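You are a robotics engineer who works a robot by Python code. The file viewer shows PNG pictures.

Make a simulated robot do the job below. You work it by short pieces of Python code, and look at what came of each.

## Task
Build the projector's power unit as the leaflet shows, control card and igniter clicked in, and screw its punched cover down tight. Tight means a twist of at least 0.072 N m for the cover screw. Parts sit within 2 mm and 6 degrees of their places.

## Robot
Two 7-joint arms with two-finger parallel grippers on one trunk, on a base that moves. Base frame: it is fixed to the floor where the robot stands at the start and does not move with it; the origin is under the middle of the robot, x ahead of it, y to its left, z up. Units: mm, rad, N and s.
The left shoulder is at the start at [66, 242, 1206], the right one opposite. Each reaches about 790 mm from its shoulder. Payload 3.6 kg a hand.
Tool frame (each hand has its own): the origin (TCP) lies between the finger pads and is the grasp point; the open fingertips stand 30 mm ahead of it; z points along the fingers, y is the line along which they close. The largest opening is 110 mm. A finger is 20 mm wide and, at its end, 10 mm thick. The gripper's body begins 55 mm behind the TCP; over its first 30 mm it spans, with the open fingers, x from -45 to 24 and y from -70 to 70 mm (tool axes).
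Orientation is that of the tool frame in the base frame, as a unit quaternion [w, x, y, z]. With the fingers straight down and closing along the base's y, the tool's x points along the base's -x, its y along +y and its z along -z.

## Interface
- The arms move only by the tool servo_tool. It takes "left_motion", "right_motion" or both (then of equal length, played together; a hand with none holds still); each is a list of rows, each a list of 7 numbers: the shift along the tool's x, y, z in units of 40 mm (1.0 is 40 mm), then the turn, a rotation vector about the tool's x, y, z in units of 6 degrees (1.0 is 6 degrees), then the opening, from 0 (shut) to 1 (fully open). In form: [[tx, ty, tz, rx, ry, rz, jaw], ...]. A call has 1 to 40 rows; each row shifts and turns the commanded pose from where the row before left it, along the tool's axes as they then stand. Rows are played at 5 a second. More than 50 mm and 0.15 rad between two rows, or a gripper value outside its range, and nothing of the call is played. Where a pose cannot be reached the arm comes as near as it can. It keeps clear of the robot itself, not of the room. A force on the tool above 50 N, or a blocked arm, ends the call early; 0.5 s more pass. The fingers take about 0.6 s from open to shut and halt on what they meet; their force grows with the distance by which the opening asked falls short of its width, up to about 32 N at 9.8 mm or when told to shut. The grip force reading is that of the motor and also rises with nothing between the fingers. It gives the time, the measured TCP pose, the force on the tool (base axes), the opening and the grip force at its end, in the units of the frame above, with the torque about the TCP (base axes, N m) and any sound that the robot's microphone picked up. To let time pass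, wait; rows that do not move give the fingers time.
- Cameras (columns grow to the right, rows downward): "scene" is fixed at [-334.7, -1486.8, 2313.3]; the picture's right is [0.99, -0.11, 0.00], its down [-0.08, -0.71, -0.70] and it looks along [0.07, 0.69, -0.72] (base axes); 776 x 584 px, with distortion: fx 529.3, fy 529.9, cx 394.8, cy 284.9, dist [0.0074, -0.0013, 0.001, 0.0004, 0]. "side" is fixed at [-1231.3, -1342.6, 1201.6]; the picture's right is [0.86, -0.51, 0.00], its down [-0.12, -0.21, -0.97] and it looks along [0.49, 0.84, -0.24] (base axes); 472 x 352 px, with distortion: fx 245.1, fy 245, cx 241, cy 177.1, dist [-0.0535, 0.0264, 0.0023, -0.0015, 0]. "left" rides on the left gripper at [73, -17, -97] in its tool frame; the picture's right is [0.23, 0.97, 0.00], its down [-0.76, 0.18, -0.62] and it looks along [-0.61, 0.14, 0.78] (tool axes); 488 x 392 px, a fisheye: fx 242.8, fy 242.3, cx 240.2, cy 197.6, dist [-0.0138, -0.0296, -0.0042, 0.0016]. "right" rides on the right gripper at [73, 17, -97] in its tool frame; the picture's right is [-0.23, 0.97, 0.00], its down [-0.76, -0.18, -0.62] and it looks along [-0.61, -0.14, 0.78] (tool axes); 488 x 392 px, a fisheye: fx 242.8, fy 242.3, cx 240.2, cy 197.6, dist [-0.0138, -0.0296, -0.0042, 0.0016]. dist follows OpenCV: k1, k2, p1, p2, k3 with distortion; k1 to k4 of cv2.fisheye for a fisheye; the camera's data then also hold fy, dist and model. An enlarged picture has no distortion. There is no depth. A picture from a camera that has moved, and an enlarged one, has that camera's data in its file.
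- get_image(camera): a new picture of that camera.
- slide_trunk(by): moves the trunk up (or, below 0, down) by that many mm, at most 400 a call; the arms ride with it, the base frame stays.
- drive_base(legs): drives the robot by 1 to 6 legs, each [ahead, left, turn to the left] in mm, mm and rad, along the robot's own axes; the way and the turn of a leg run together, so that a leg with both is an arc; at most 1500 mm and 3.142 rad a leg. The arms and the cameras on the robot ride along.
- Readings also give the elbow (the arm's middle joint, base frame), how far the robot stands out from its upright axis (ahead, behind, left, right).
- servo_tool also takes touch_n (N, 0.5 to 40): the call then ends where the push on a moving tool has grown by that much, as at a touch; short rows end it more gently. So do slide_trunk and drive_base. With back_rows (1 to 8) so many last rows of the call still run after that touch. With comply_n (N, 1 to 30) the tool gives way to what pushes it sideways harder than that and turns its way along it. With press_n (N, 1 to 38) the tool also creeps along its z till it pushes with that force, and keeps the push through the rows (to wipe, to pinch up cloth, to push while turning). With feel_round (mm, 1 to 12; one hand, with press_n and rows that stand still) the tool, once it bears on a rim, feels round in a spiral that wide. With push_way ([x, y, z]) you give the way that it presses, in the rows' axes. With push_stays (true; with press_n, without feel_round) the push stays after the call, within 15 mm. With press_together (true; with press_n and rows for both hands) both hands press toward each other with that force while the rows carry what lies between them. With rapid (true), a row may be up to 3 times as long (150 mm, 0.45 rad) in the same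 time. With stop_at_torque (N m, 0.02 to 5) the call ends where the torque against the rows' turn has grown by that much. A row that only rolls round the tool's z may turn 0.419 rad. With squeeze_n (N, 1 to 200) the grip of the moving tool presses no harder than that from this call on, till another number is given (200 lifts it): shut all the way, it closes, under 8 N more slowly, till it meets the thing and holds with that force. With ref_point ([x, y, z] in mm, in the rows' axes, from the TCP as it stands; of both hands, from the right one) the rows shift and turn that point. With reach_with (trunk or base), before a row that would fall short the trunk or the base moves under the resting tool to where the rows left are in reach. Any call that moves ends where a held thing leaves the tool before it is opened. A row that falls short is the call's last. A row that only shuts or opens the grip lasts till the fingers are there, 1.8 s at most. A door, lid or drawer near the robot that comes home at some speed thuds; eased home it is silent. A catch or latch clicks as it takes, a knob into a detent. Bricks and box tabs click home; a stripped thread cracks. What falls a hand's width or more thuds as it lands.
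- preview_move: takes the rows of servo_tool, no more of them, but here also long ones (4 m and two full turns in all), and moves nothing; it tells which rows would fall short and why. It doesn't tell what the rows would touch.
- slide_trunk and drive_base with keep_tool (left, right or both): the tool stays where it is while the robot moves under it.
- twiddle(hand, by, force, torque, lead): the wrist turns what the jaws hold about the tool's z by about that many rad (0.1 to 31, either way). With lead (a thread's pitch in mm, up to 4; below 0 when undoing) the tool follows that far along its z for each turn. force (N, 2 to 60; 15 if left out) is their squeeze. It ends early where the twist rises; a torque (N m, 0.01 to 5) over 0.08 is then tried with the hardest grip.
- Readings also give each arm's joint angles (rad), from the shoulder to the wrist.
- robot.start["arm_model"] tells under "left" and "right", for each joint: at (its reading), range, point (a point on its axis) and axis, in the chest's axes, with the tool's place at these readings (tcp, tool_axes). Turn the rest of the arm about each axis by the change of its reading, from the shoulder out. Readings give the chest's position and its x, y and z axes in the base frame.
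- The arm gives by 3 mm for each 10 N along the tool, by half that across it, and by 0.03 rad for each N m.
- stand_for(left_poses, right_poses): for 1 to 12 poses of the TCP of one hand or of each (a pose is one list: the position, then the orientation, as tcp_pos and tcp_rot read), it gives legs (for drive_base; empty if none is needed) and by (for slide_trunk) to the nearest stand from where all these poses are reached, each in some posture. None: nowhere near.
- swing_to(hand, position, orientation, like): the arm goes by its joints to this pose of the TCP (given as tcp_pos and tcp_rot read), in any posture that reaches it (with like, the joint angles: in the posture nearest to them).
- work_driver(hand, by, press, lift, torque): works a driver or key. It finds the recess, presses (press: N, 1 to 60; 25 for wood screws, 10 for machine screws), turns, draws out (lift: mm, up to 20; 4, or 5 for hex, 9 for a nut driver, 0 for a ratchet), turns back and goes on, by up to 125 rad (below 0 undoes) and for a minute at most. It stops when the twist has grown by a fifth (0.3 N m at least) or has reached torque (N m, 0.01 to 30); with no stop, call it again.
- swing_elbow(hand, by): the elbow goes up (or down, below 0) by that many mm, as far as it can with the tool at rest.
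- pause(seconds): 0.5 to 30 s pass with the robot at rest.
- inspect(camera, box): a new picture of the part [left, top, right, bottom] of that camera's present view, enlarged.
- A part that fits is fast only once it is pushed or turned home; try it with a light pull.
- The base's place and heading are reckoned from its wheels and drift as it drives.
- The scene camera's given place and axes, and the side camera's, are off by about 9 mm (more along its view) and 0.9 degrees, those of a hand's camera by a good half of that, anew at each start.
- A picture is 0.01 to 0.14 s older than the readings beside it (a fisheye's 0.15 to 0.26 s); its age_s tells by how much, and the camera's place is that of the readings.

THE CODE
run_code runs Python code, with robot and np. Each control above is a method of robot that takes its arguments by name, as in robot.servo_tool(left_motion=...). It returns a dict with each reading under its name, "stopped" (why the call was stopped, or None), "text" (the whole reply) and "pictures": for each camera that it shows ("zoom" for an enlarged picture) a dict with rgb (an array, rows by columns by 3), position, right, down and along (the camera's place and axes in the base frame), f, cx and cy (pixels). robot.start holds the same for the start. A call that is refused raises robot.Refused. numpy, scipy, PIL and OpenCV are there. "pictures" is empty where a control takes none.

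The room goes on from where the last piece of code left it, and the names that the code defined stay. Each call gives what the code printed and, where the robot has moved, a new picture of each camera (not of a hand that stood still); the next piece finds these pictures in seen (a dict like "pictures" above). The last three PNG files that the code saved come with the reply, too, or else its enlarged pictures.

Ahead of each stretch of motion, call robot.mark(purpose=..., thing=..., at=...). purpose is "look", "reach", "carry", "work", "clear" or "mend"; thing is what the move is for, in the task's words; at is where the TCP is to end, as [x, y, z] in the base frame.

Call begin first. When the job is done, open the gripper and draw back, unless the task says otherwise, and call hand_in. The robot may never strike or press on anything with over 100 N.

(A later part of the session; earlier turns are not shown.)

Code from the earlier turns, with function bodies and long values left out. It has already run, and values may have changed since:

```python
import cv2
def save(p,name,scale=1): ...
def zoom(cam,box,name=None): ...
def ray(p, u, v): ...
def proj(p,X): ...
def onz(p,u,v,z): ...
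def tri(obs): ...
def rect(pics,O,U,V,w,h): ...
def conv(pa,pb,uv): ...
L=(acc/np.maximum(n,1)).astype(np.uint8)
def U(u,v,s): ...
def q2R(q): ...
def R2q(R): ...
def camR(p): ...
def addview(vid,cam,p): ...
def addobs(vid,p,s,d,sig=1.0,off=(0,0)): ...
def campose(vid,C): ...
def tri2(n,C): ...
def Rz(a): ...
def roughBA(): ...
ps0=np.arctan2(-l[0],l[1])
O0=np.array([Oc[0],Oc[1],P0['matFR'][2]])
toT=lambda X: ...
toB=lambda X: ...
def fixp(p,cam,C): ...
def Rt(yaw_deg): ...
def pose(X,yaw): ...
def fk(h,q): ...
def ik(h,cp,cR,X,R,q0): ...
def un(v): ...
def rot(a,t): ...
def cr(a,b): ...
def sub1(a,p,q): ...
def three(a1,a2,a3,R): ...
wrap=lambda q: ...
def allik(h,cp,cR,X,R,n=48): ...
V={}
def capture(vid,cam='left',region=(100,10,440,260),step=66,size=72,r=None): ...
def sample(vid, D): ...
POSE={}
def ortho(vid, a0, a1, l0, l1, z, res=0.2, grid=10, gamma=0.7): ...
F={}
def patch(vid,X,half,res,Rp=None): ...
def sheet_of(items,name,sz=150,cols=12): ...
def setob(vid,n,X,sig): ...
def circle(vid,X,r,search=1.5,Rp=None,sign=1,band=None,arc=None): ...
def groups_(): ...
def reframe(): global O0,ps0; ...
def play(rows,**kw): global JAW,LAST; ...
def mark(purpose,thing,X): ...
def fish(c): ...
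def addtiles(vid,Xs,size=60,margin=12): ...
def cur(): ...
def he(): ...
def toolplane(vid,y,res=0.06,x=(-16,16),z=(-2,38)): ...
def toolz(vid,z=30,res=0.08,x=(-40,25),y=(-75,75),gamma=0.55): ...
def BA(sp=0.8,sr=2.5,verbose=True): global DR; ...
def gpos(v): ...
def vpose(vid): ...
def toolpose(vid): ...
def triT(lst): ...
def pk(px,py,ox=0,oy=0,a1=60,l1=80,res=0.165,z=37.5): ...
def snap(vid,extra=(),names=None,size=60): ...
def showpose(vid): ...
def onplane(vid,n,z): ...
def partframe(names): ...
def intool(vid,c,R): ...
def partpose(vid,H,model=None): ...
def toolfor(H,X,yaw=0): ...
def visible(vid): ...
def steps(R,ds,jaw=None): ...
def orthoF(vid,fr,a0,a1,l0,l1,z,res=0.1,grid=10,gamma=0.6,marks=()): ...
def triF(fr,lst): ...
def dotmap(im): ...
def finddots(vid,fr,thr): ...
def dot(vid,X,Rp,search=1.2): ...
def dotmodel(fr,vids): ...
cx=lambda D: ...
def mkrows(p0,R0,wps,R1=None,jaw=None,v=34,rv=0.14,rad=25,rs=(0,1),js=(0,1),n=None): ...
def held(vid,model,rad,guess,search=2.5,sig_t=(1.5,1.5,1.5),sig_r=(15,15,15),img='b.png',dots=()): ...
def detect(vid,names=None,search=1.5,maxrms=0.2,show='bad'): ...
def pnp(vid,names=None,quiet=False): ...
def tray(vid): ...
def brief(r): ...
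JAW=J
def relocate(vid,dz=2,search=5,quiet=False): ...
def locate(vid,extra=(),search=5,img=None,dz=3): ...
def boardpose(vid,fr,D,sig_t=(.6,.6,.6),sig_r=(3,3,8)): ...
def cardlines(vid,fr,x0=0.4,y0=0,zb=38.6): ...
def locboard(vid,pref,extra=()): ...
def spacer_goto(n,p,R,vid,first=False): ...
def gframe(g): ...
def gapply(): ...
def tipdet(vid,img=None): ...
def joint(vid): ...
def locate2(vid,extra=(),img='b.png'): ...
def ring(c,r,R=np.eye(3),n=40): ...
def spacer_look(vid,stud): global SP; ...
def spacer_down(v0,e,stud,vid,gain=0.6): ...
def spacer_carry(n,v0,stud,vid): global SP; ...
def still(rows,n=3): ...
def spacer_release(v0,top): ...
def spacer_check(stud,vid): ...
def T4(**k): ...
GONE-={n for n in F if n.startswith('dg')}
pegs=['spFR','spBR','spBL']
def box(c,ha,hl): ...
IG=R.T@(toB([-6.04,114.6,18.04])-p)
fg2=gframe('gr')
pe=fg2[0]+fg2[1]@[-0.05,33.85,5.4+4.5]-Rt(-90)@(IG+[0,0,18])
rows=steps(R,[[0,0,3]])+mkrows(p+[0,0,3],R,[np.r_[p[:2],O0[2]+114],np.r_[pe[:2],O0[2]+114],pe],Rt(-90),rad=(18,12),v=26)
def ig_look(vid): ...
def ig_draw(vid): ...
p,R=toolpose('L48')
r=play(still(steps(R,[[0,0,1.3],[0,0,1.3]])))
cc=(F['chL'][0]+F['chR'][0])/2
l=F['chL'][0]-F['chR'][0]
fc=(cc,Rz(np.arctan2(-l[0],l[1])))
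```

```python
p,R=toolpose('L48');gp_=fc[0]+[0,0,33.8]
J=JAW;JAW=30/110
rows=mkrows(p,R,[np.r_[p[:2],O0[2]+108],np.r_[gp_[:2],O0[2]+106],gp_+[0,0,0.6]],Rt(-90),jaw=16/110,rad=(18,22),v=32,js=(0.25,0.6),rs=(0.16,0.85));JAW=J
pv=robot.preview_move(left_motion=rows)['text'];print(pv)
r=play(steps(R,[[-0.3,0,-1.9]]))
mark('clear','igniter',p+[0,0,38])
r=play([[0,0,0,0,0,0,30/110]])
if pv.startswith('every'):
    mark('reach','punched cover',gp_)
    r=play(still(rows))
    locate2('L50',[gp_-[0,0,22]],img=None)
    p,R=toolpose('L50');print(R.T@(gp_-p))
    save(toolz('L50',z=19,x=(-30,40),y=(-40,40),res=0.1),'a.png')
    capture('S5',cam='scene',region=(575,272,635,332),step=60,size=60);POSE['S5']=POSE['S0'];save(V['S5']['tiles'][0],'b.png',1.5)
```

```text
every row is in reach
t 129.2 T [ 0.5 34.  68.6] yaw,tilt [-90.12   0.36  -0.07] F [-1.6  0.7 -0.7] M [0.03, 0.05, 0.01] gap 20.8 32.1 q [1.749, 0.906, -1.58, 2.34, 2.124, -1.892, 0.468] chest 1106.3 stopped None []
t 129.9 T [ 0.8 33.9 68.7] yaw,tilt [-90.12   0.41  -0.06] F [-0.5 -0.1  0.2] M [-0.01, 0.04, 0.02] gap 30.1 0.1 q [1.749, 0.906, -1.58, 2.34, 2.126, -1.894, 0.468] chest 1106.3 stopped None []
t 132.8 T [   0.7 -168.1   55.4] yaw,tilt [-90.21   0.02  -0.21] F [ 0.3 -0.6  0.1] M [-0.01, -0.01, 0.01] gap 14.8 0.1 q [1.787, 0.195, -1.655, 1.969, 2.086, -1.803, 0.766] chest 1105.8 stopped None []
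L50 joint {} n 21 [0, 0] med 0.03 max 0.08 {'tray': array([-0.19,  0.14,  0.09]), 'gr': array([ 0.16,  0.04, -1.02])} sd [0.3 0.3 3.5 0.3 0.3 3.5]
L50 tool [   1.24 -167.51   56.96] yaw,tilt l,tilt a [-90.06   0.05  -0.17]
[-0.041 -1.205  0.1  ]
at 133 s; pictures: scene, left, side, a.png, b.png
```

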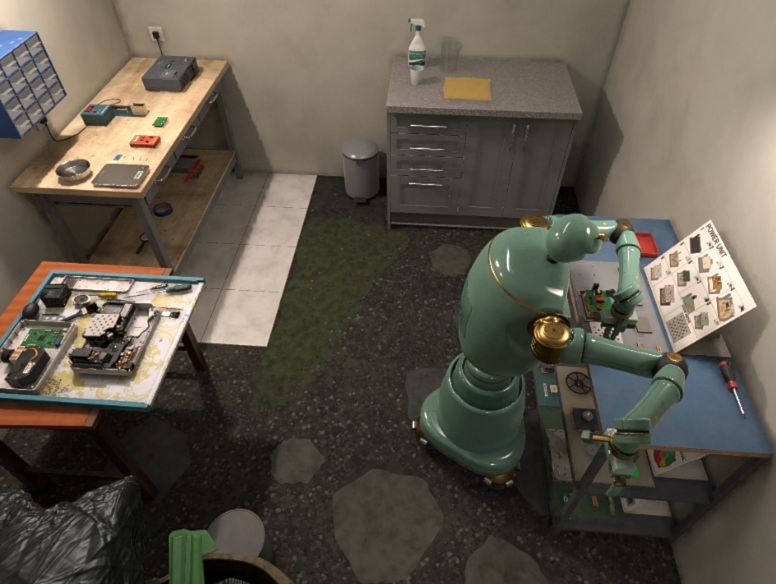

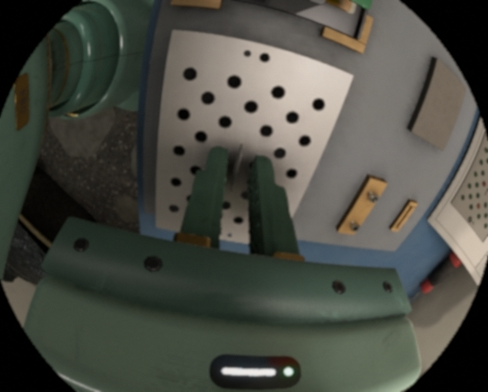

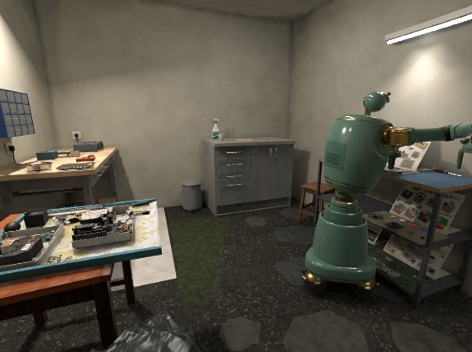

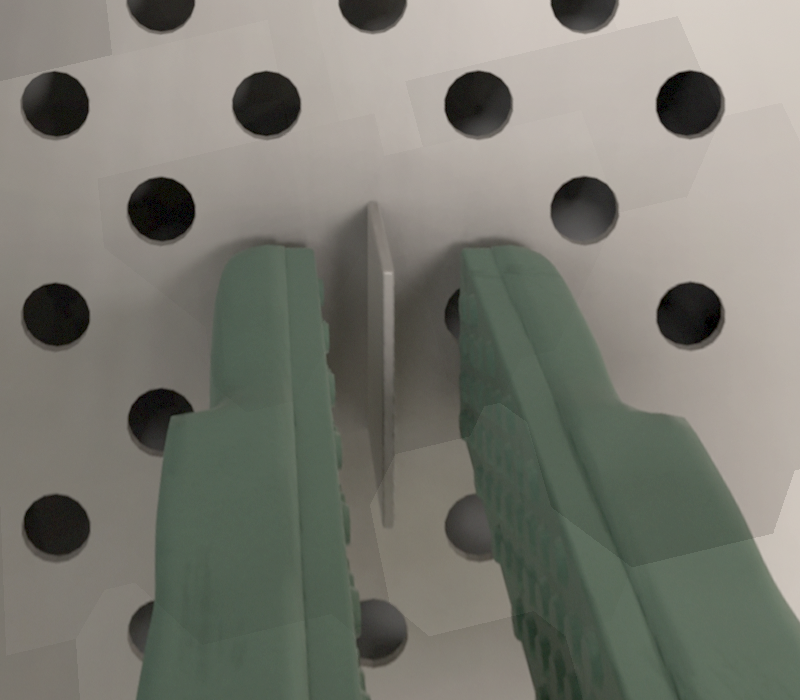

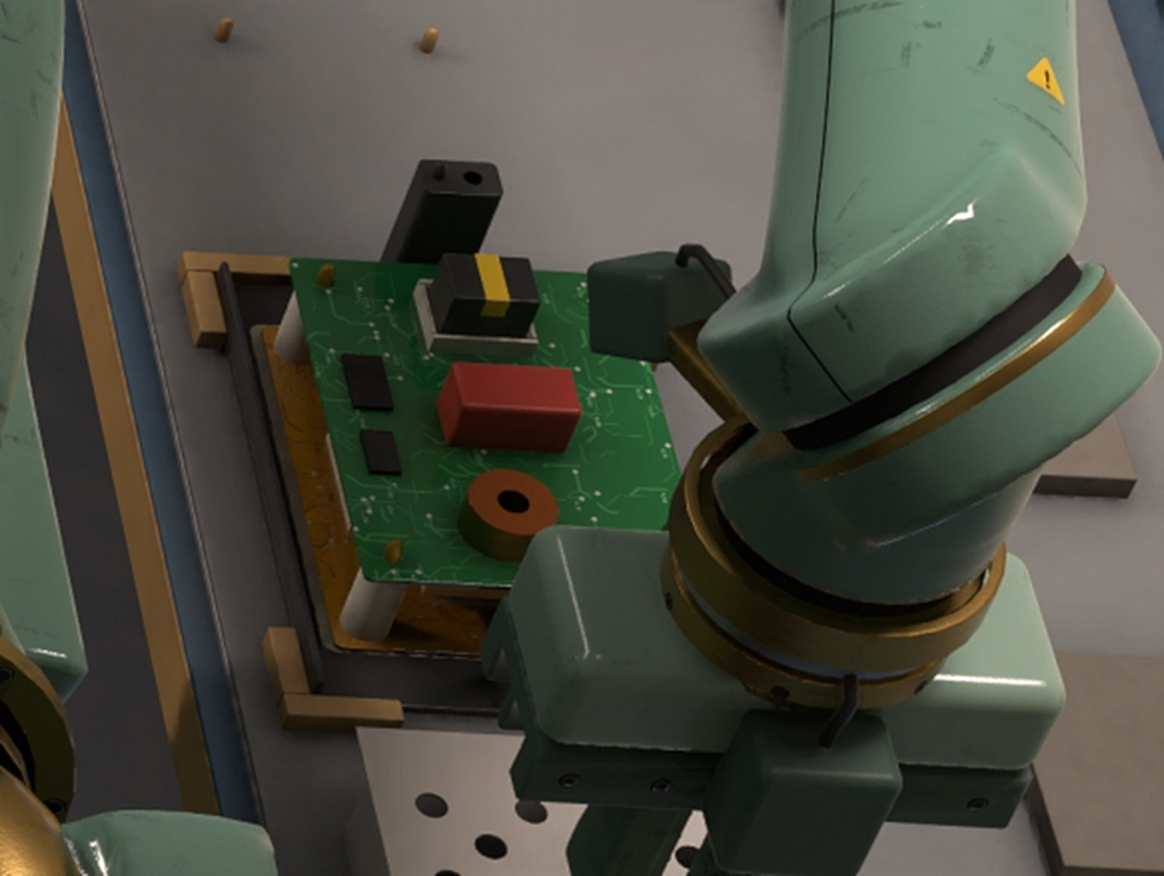

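```python
addtiles('L50',[toB([115,-176,10]),toB([115,-210,10])],size=50,margin=15)
CN=[n for n in F if n[0]=='c'];CM=[fc[1].T@(F[n][0]-fc[0]) for n in CN];CR=[3.72 if n[1].isdigit() else (2.67 if n[1]=='h' else 1.87) for n in CN]
p,R=toolpose('L50')
r=play(still([[0,-0.8/40,0,0,0,0,JAW],[0,0,0,0,0,0,0]],1))
p=gp_.copy();H=(R.T@(fc[0]-p),R.T@fc[1]);GONE|=set(CN)
pe,Re=toolfor(H,[0.1,0.1,64])
mark('carry','punched cover',toolfor(H,[0,0,55.2])[0])
rows=steps(R,[[0,0,2],[0,0,5]])+mkrows(p+[0,0,7],R,[p+[0,0,58],pe+[0,0,17],pe],Re,rad=(10,12),v=24,rs=(0.15,0.8))
r=play(still(rows))
def cover_look(vid):
    global H
    snap(vid,[toB([0,65,56]),toB([-9,65,56]),toB([50,72,11]),toB([-50,72,11])],names=['twL'],size=50)
    o,R=vpose(vid);POSE[vid]=(o+[0,-0.3,1.0],R)
    H=held(vid,CM,CR,H,sig_t=(1,1,1),sig_r=(6,6,6),img=None);partpose(vid,H)
    tw=[ring([0,64.81,54],2.4),ring([-9,64.81,54],1.5),ring([-9,64.81,57.5],0.8),[[50.8,71.5,10.9],[50.8,-71.5,10.9]],[[-50.9,71.5,10.9],[-50.9,-71.5,10.9]],[[50.8,71.5,10.9],[-50.9,71.5,10.9]]]
    save(np.hstack([orthoF(vid,gframe('tray'),-17,9,54,80,54,0.035,2,0.5,marks=k) for k in([],tw)]),'a.png')
    save(orthoF(vid,gframe('tray'),-66,66,-75,90,31.4,0.14,10,0.5,marks=tw),'b.png')
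    z=zoom('scene',[578,285,628,330],'c.png')
if not r['stopped']: cover_look('L51')
```

```text
t 133.7 T [  -1.3 -167.9   56.2] yaw,tilt [-90.14   0.03  -0.23] F [1.  1.  0.1] M [-0.05, 0.0, -0.02] gap 0.3 32.5 q [1.789, 0.199, -1.655, 1.977, 2.087, -1.803, 0.771] chest 1105.8 stopped None []
t 137.2 T [-1.   2.4 97.8] yaw,tilt [-90.06   0.13  -0.21] F [ 0.2  0.3 -1.2] M [-0.01, 0.03, 0.05] gap 0.3 31.9 q [1.843, 0.792, -1.573, 2.323, 2.225, -1.906, 0.571] chest 1105.7 stopped None []
held holes 20 dots 0 change [-0.93  0.11  0.89  1.56 -0.04  3.26] sd [0.02 0.02 0.06 1.31 1.46 0.41] cost 3.92
part [-1.07  1.33 64.57] yaw,tilt l,tilt a [-0.16  0.17 -0.04]
at 137 s; pictures: scene, left, side, a.png, b.png, c.png
```

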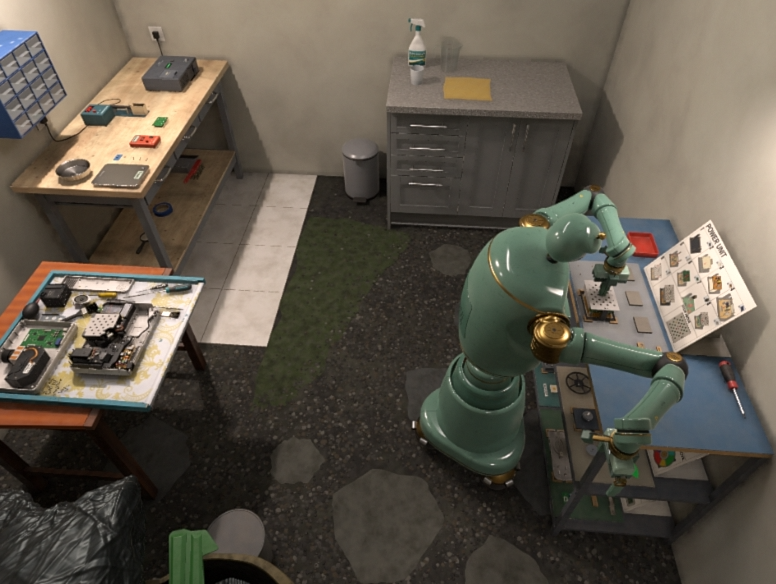

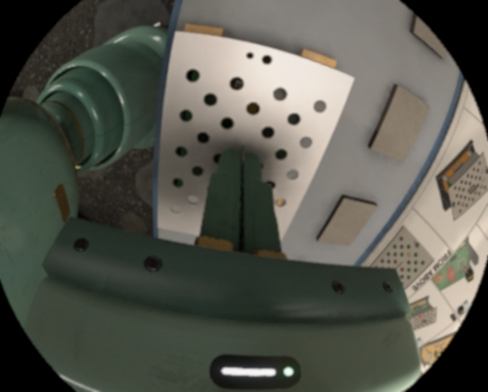

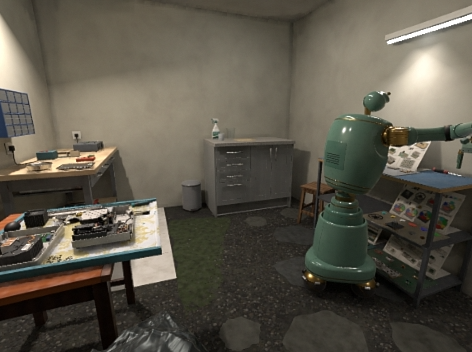

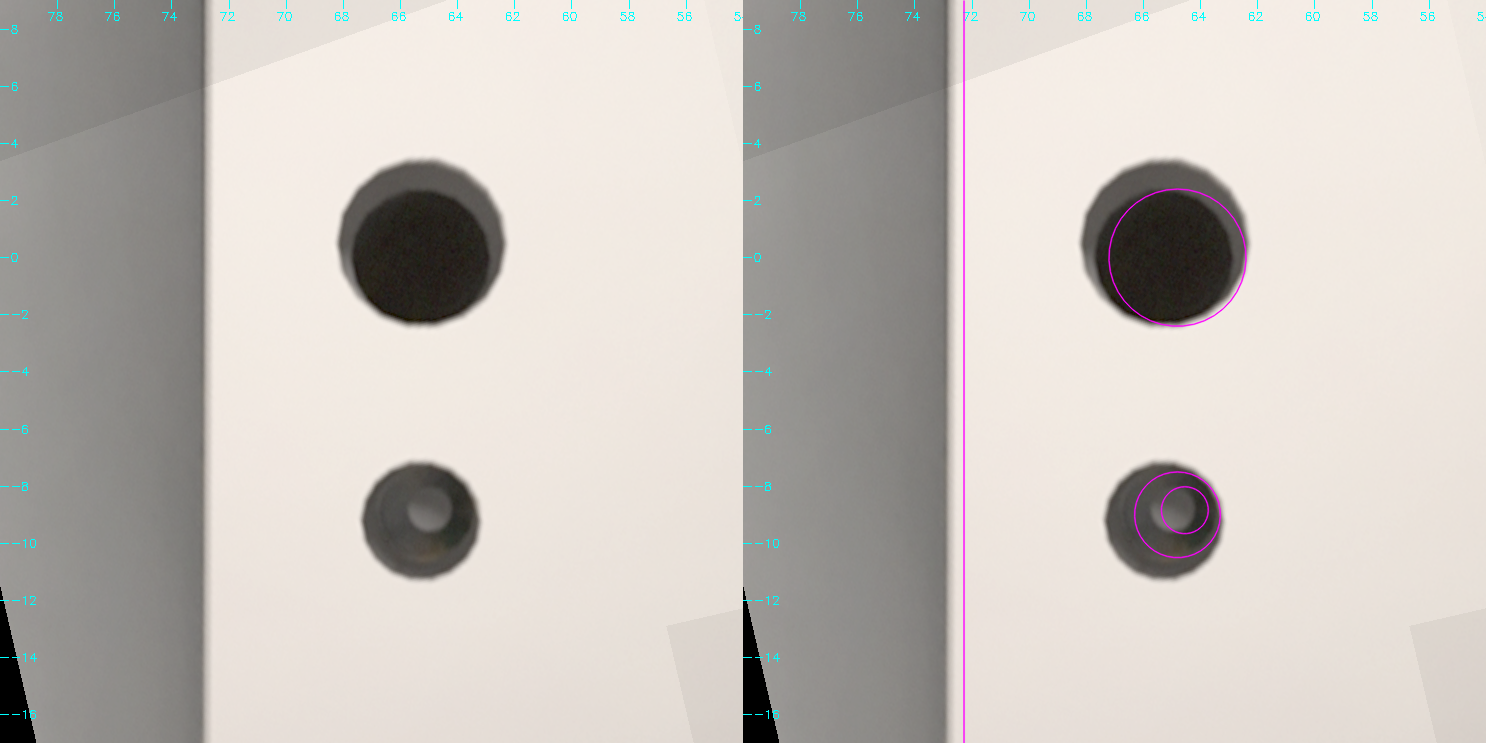

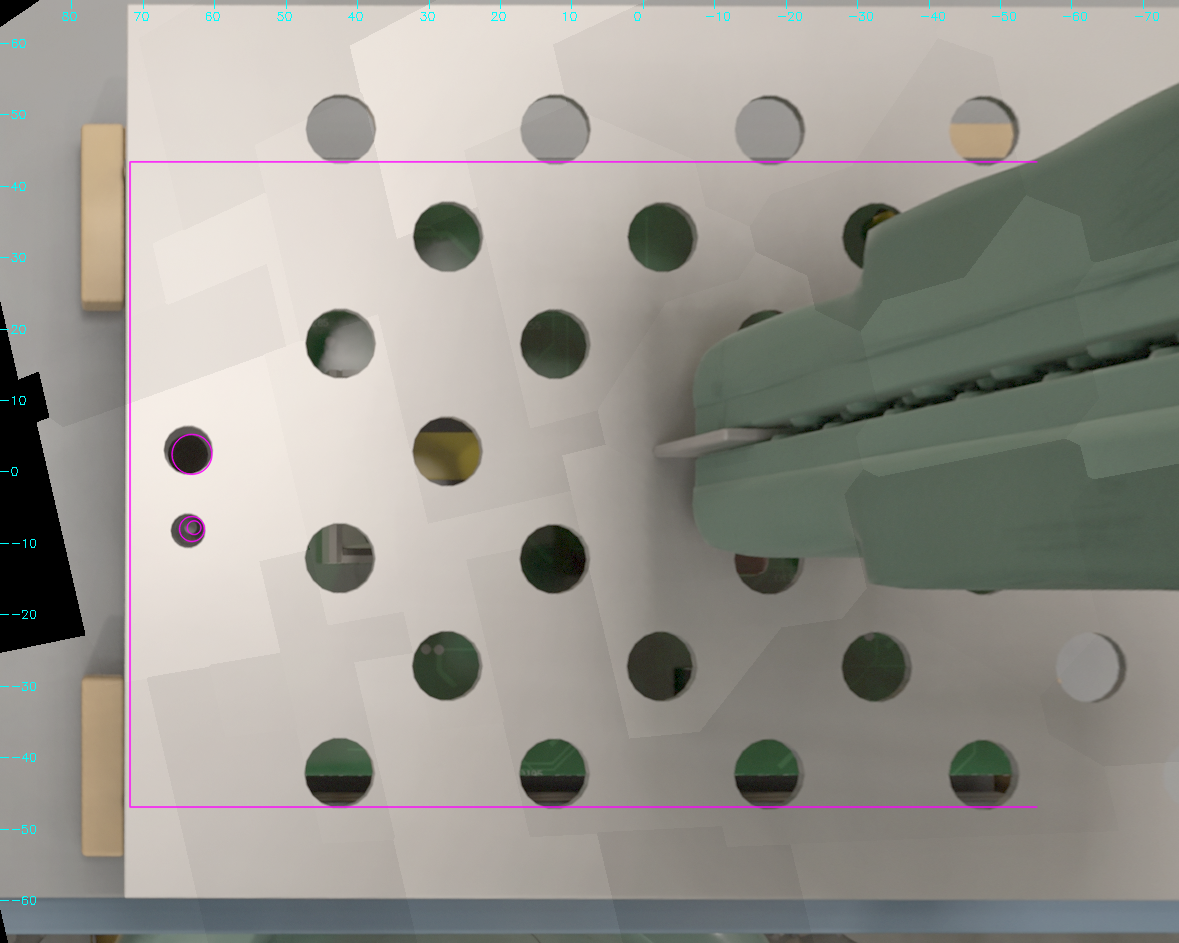

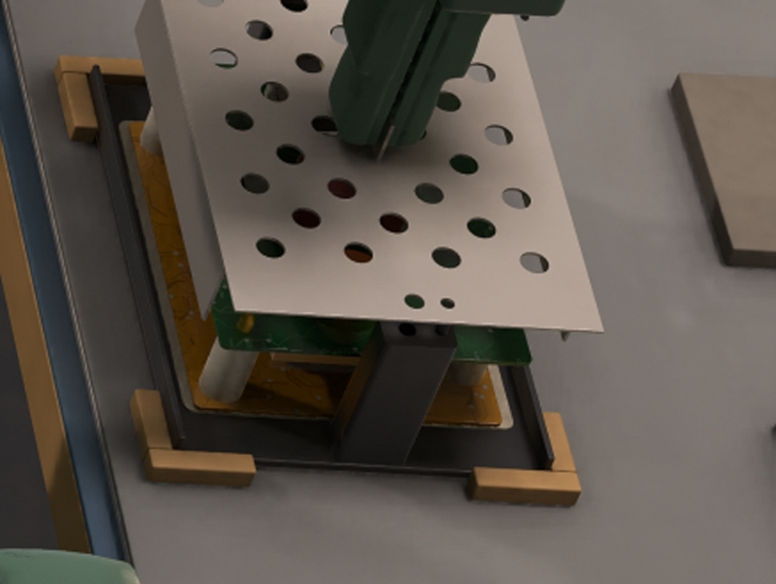

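```python
p,R=toolpose('L51')
rows=steps(R,[[0.6,-0.5,-1.6],[0,0,-1.6],[0,0,-0.8]]);rows[0][5]=-0.12/6
r=play(still(rows))
cover_look('L52')
c=circle('L52',F['twL'][0],2.4,1.5);print(toT(c['X'])-toT(F['twL'][0]),c['r'],c['rms'])
```

```text
t 138.5 T [-0.5  0.4 94.8] yaw,tilt [-90.05   0.    -0.25] F [-0.3 -1.  -0.6] M [0.0, -0.02, 0.01] gap 0.3 31.7 q [1.833, 0.785, -1.576, 2.32, 2.21, -1.902, 0.571] chest 1105.7 stopped None []
held holes 20 dots 0 change [-0.01  0.01  0.01 -0.02 -0.   -0.07] sd [0.02 0.02 0.05 1.26 1.41 0.41] cost 2.34
part [ 0.1  -0.94 61.11] yaw,tilt l,tilt a [-0.14  0.04 -0.08]
[ 1.285 -1.605  0.   ] 2.850862191016599 0.025836680962255127
at 139 s; pictures: scene, left, side, a.png, b.png, c.png
```

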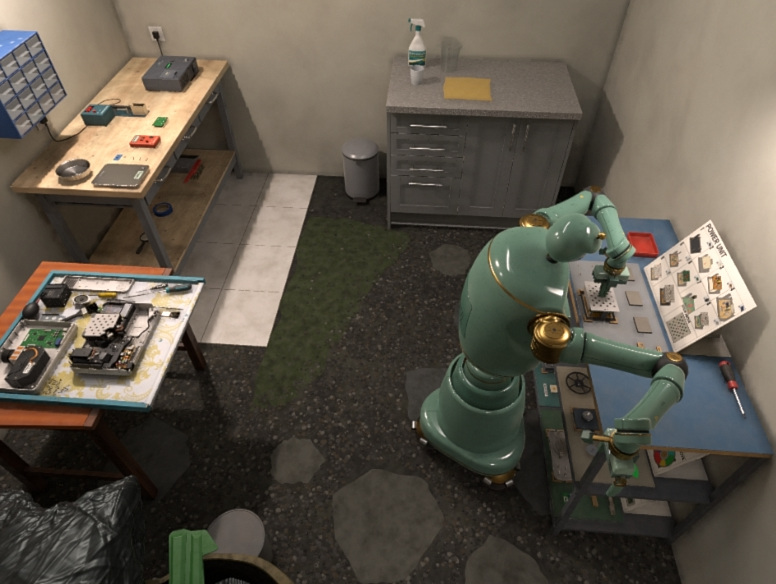

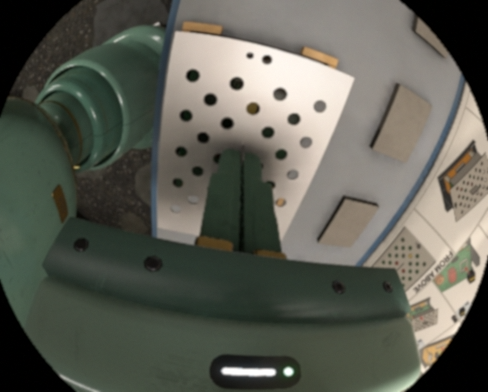

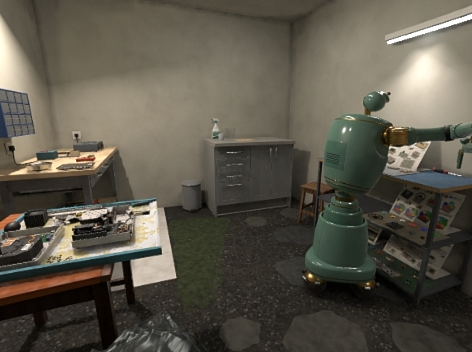

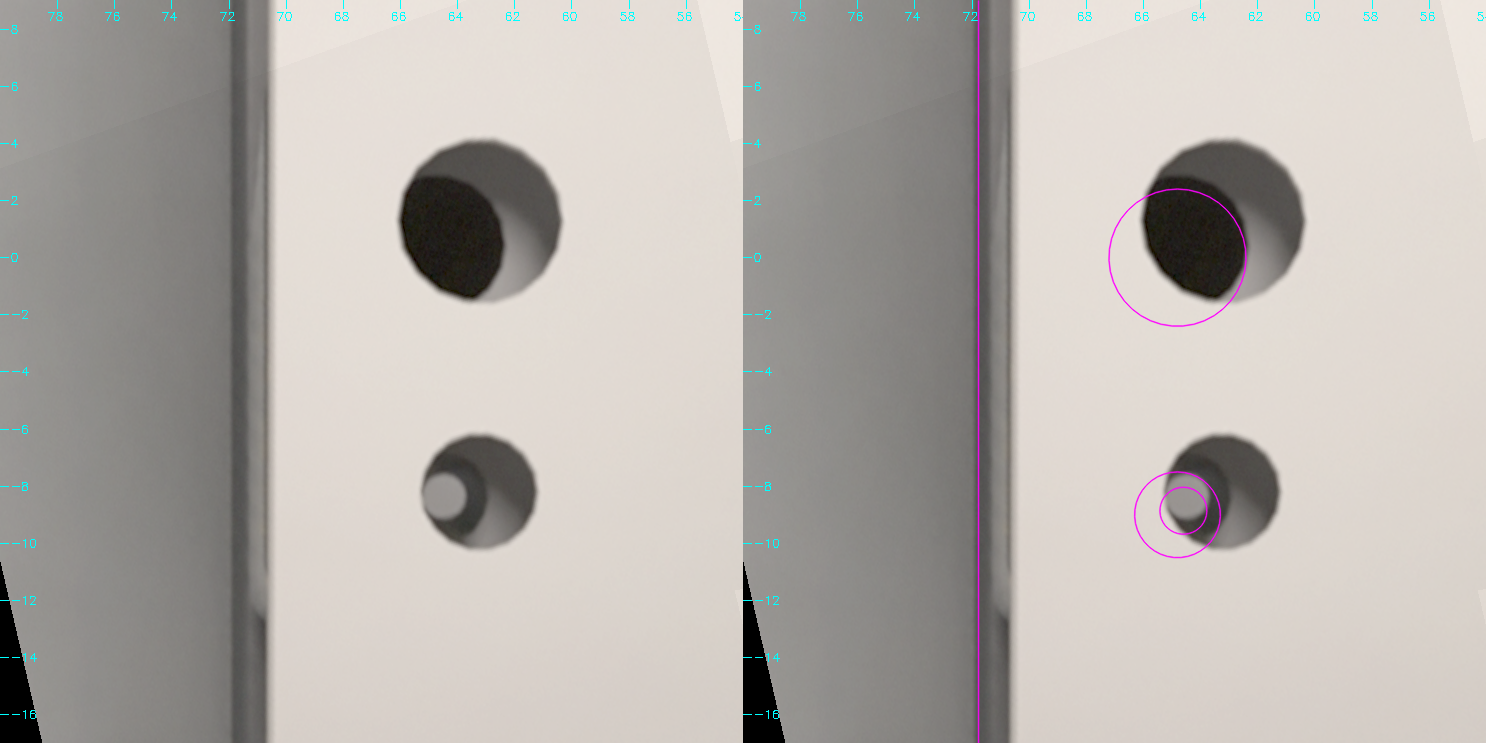

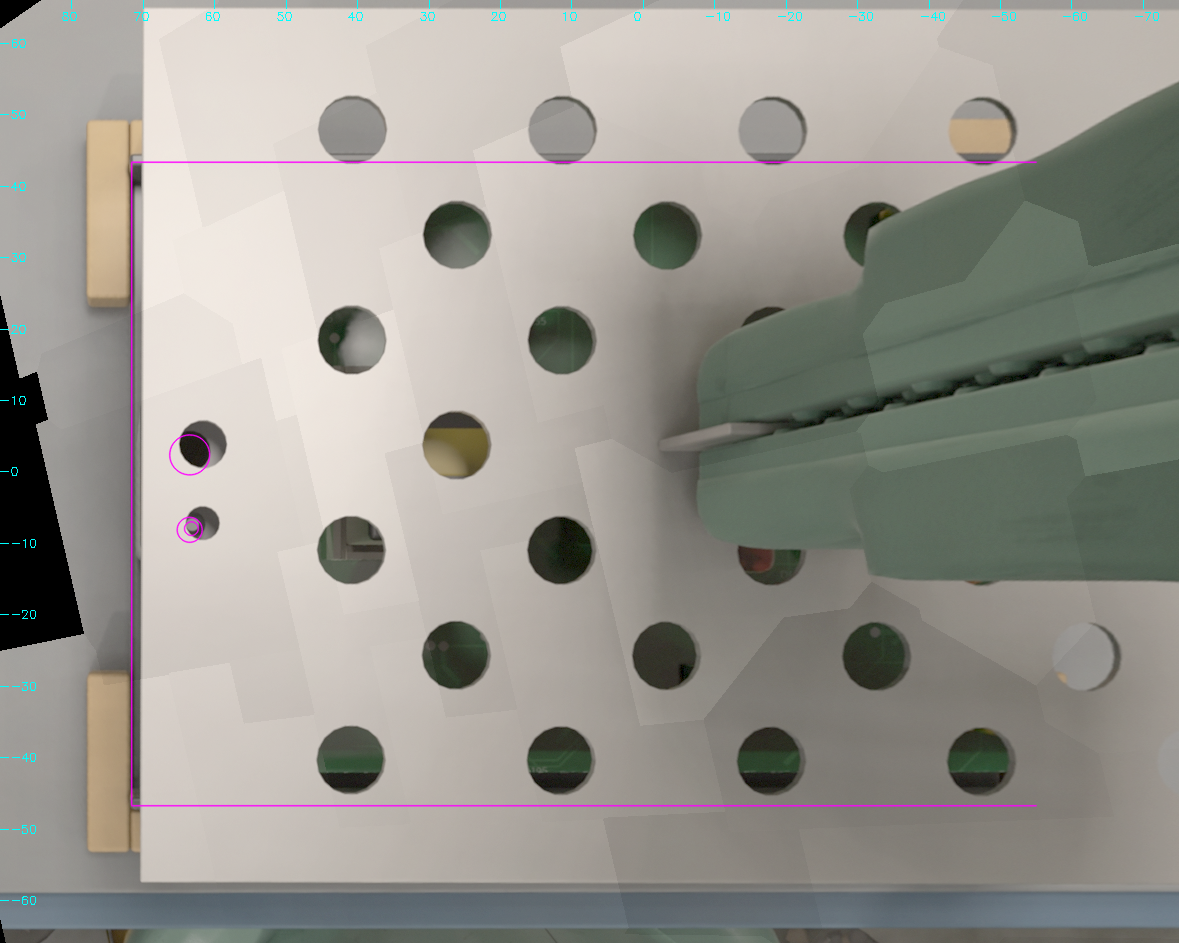

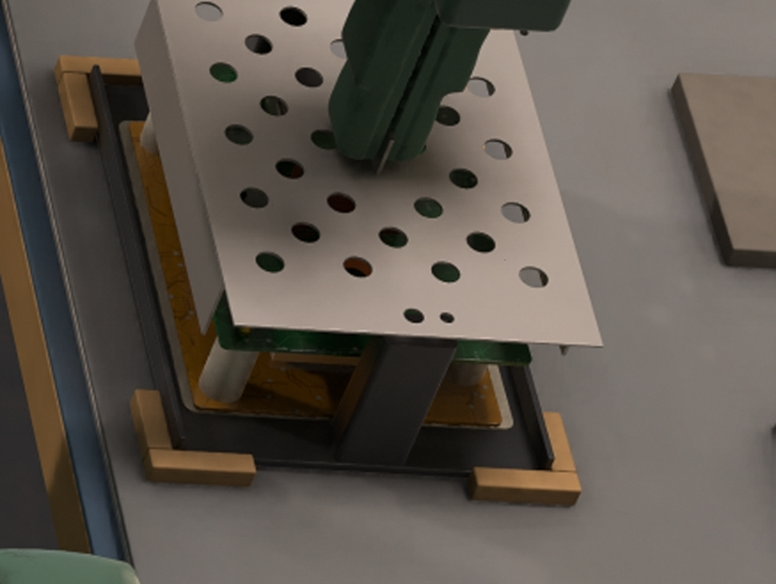

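```python
p,R=toolpose('L52')
r=play(still(steps(R,[[0.05,0.65,-0.5]]+[[0,0,-1.2]]*6),2),touch_n=4.5)
cover_look('L53')
```

```text
t 140.8 T [ 0.6  1.1 88.5] yaw,tilt [-90.14   0.06  -0.24] F [ 0.5 -0.5 -1.3] M [0.0, -0.01, 0.02] gap 0.3 31.8 q [1.815, 0.787, -1.58, 2.318, 2.189, -1.895, 0.565] chest 1105.7 stopped stopped in row 9 (left hand): the force on the tool changed by as much as was asked; the commanded pose now lies on the row's line, as far along as the tool got []
held holes 19 dots 0 change [ 0.01  0.   -0.03 -0.33  0.35 -0.9 ] sd [0.03 0.02 0.06 1.36 1.36 0.45] cost 1.24
part [ 0.72 -0.38 55.12] yaw,tilt l,tilt a [-0.18  0.08 -0.05]
at 141 s; pictures: scene, left, side, a.png, b.png, c.png
```

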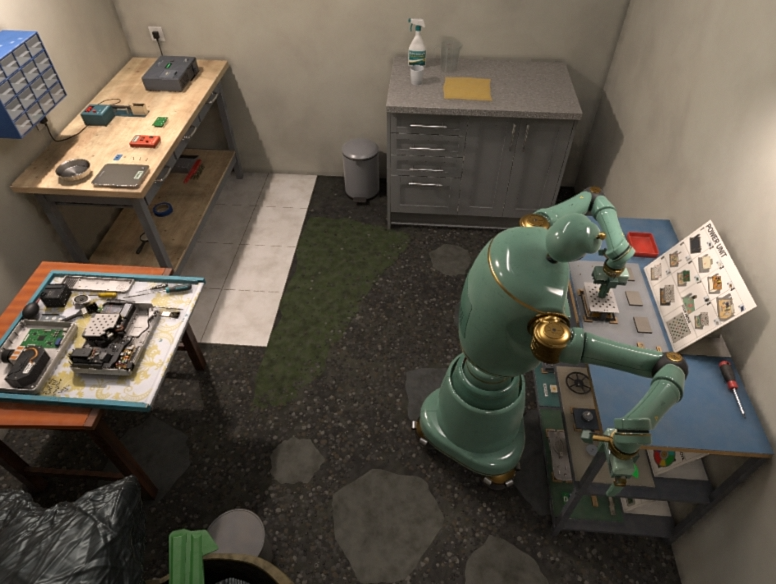

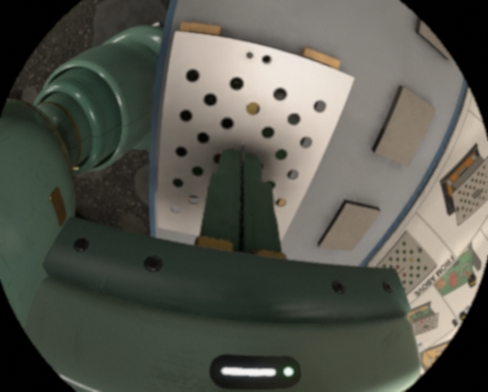

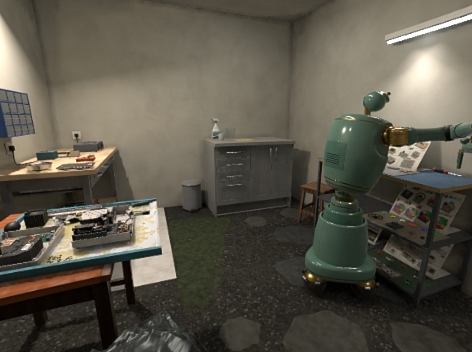

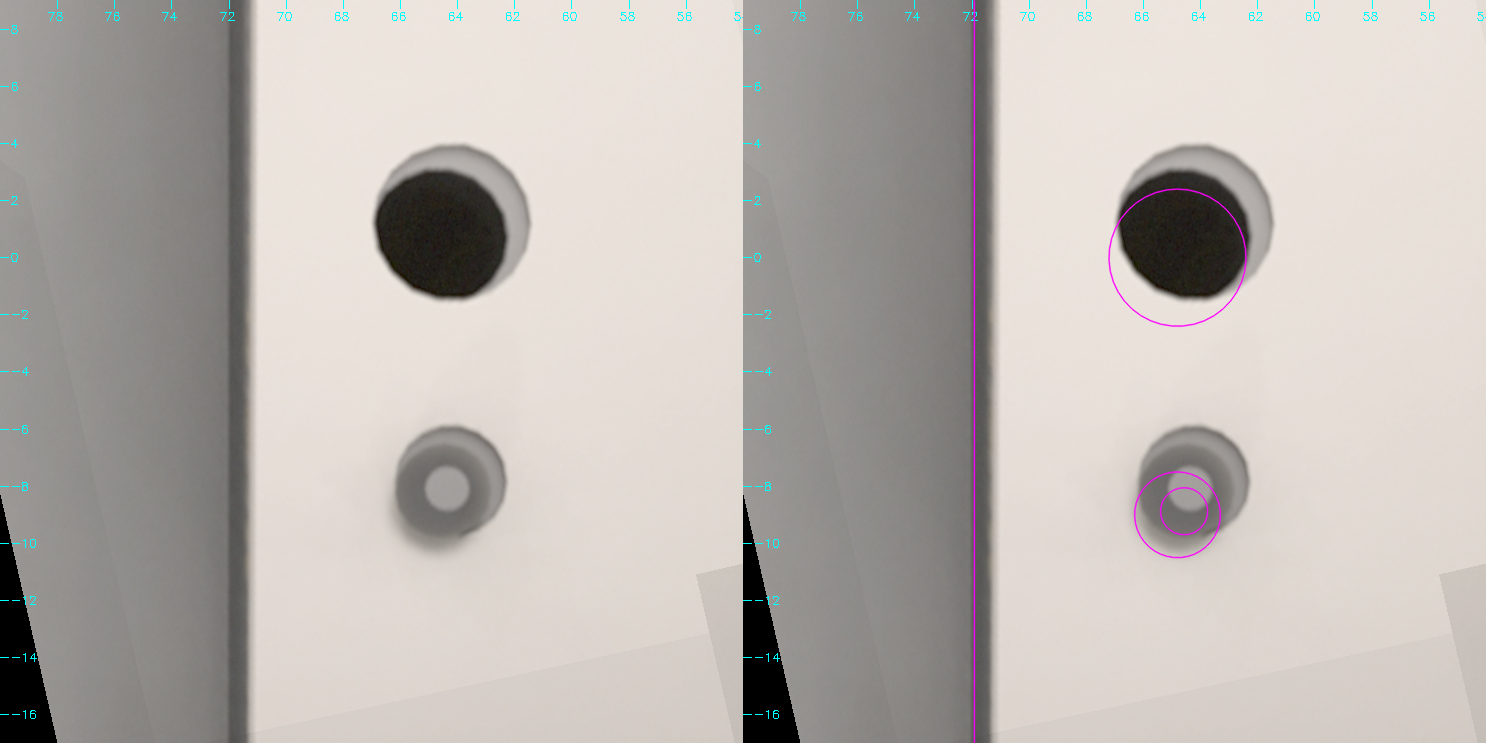

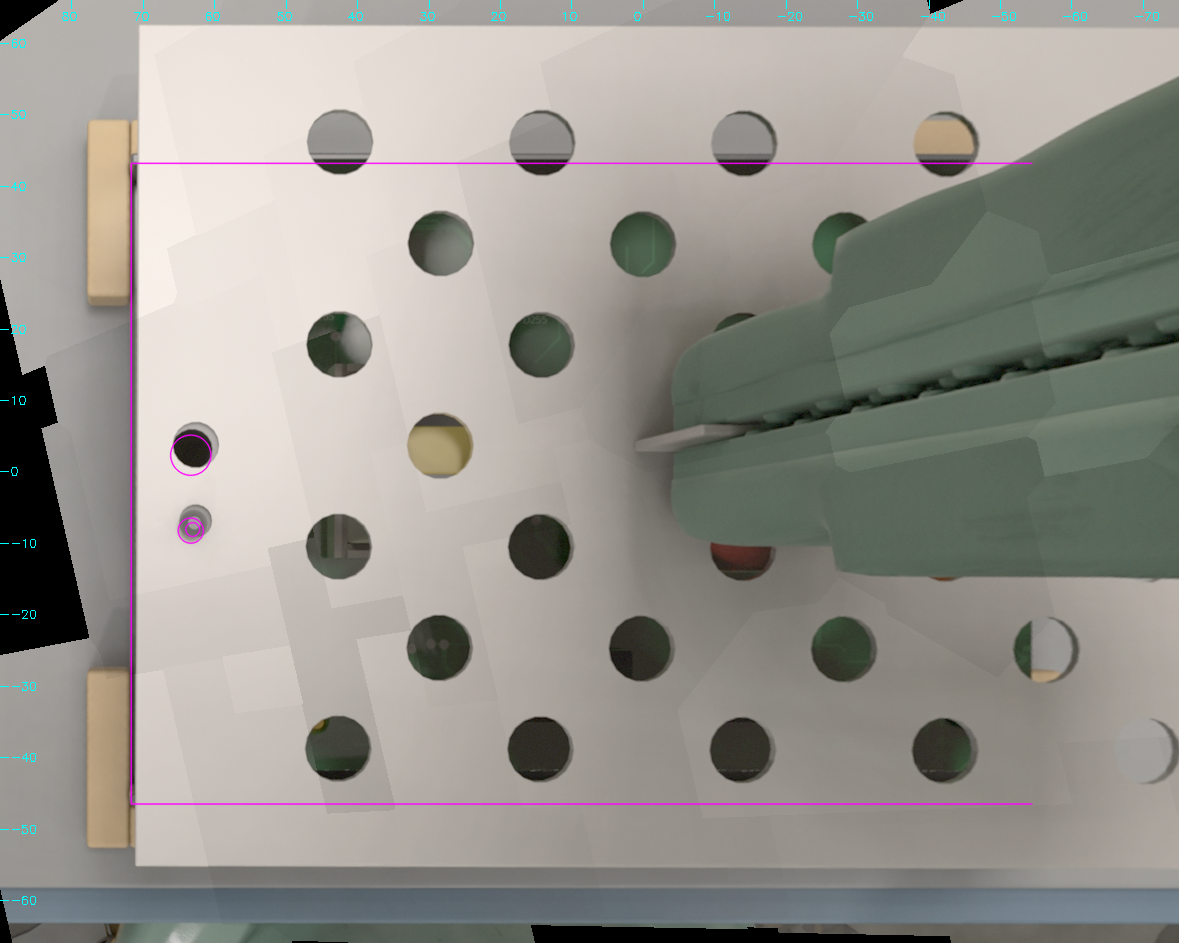

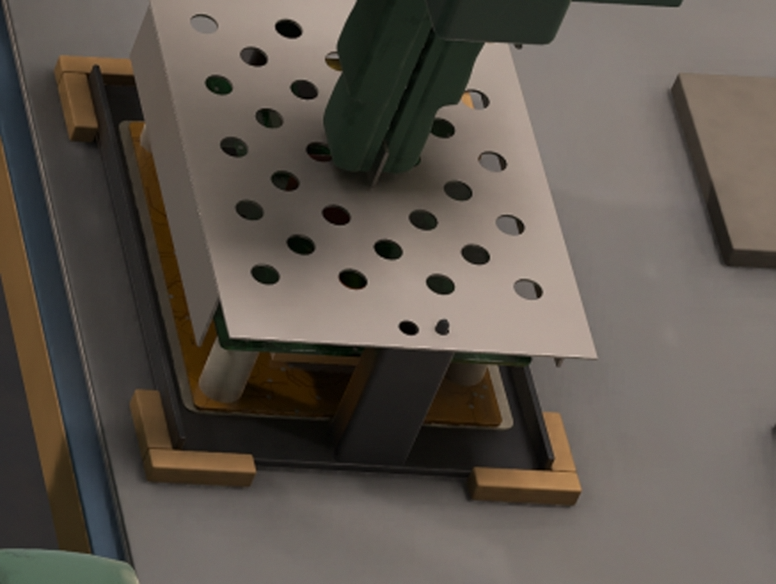

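```python
def vert(vid,c,w=9,z0=-2,z1=18,res=0.03,gamma=0.6,marks=()):
    o,R=vpose(vid);cb=toB([c[0],c[1],0]);d=un(np.r_[(cb-o)[:2],0]);s=np.array([d[1],-d[0],0])
    Z,S=np.meshgrid(np.arange(z1,z0,-res),np.arange(-w,w,res),indexing='ij')
    im=sample(vid,(cb+S[...,None]*s+Z[...,None]*[0,0,1]-o)@R);im=(255*(im/255).clip(0,1)**gamma).astype(np.uint8)
    for z in range(int(np.ceil(z0)),int(z1)):
        y=int((z1-z)/res);cv2.line(im,(0,y),(8,y),(0,255,255),1);cv2.putText(im,'%d'%z,(10,y+4),0,0.4,(0,255,255),1)
    for poly in marks:
        Q=[]
        for X in poly:
            e=toB(X)-o;Y=o+e*((cb-o)@d)/(e@d)-cb;Q.append([(Y@s+w)/res*16,(z1-Y[2])/res*16])
        cv2.polylines(im,[np.round(Q).astype(np.int32)],False,(255,0,255),1,cv2.LINE_AA,4)
    cv2.putText(im,'%s el %.0f'%(vid,np.degrees(np.arctan2(o[2]-O0[2]-(z0+z1)/2,np.linalg.norm((cb-o)[:2])))),(40,14),0,0.5,(255,255,0),1)
    return im
SC={}
for nm,g in(('A',[115.5,-176.5,12]),('B',[115.5,-210.8,12])):
    ob=[]
    for v in('L19','L21','L50','L2','S0','L29','L3'):
        c=circle(v,toB(g),2.75,2.0,band=0.5)
        if c: print(nm,v,toT(c['X']).round(2),round(c['r'],2),round(c['rms'],2))
        if c and c['rms']<0.2: ob.append((v,toT(c['X'])))
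    SC[nm]=triT(ob);print(SC[nm])
save(np.hstack([vert(v,SC['A'][0],7,-5,21) for v in('L21','L50','S0','L3')]),'a.png')
save(np.hstack([vert(v,[9,-64.8],5,50,64,0.025) for v in('L34','L35','L3','S0','L44')]),'b.png')
save(L[1040:1220,380:520],'c.png',5)
```

```text
A L19 [ 115.65 -176.21   12.  ] 2.87 0.06
A L21 [ 115.4  -175.93   12.  ] 2.88 0.09
A L50 [ 116.35 -176.84   12.  ] 2.71 0.37
A L2 [ 117.92 -177.9    12.  ] 2.81 0.05
A S0 [ 117.77 -175.72   12.  ] 2.68 0.2
A L3 [ 114.98 -178.85   12.  ] 2.57 0.3
(array([ 116.71, -177.48,   14.11]), 0.04)
B L19 [ 115.64 -210.59   12.  ] 2.86 0.04
B L21 [ 115.41 -210.44   12.  ] 2.88 0.05
B L50 [ 115.53 -213.01   12.  ] 2.58 0.39
B L2 [ 117.43 -211.76   12.  ] 2.36 0.33
B S0 [ 117.82 -209.79   12.  ] 2.7 0.2
B L3 [ 115.02 -212.87   12.  ] 2.5 0.37
(array([ 116.7 , -211.39,   14.1 ]), 0.03)
at 141 s; pictures: a.png, b.png, c.png
```

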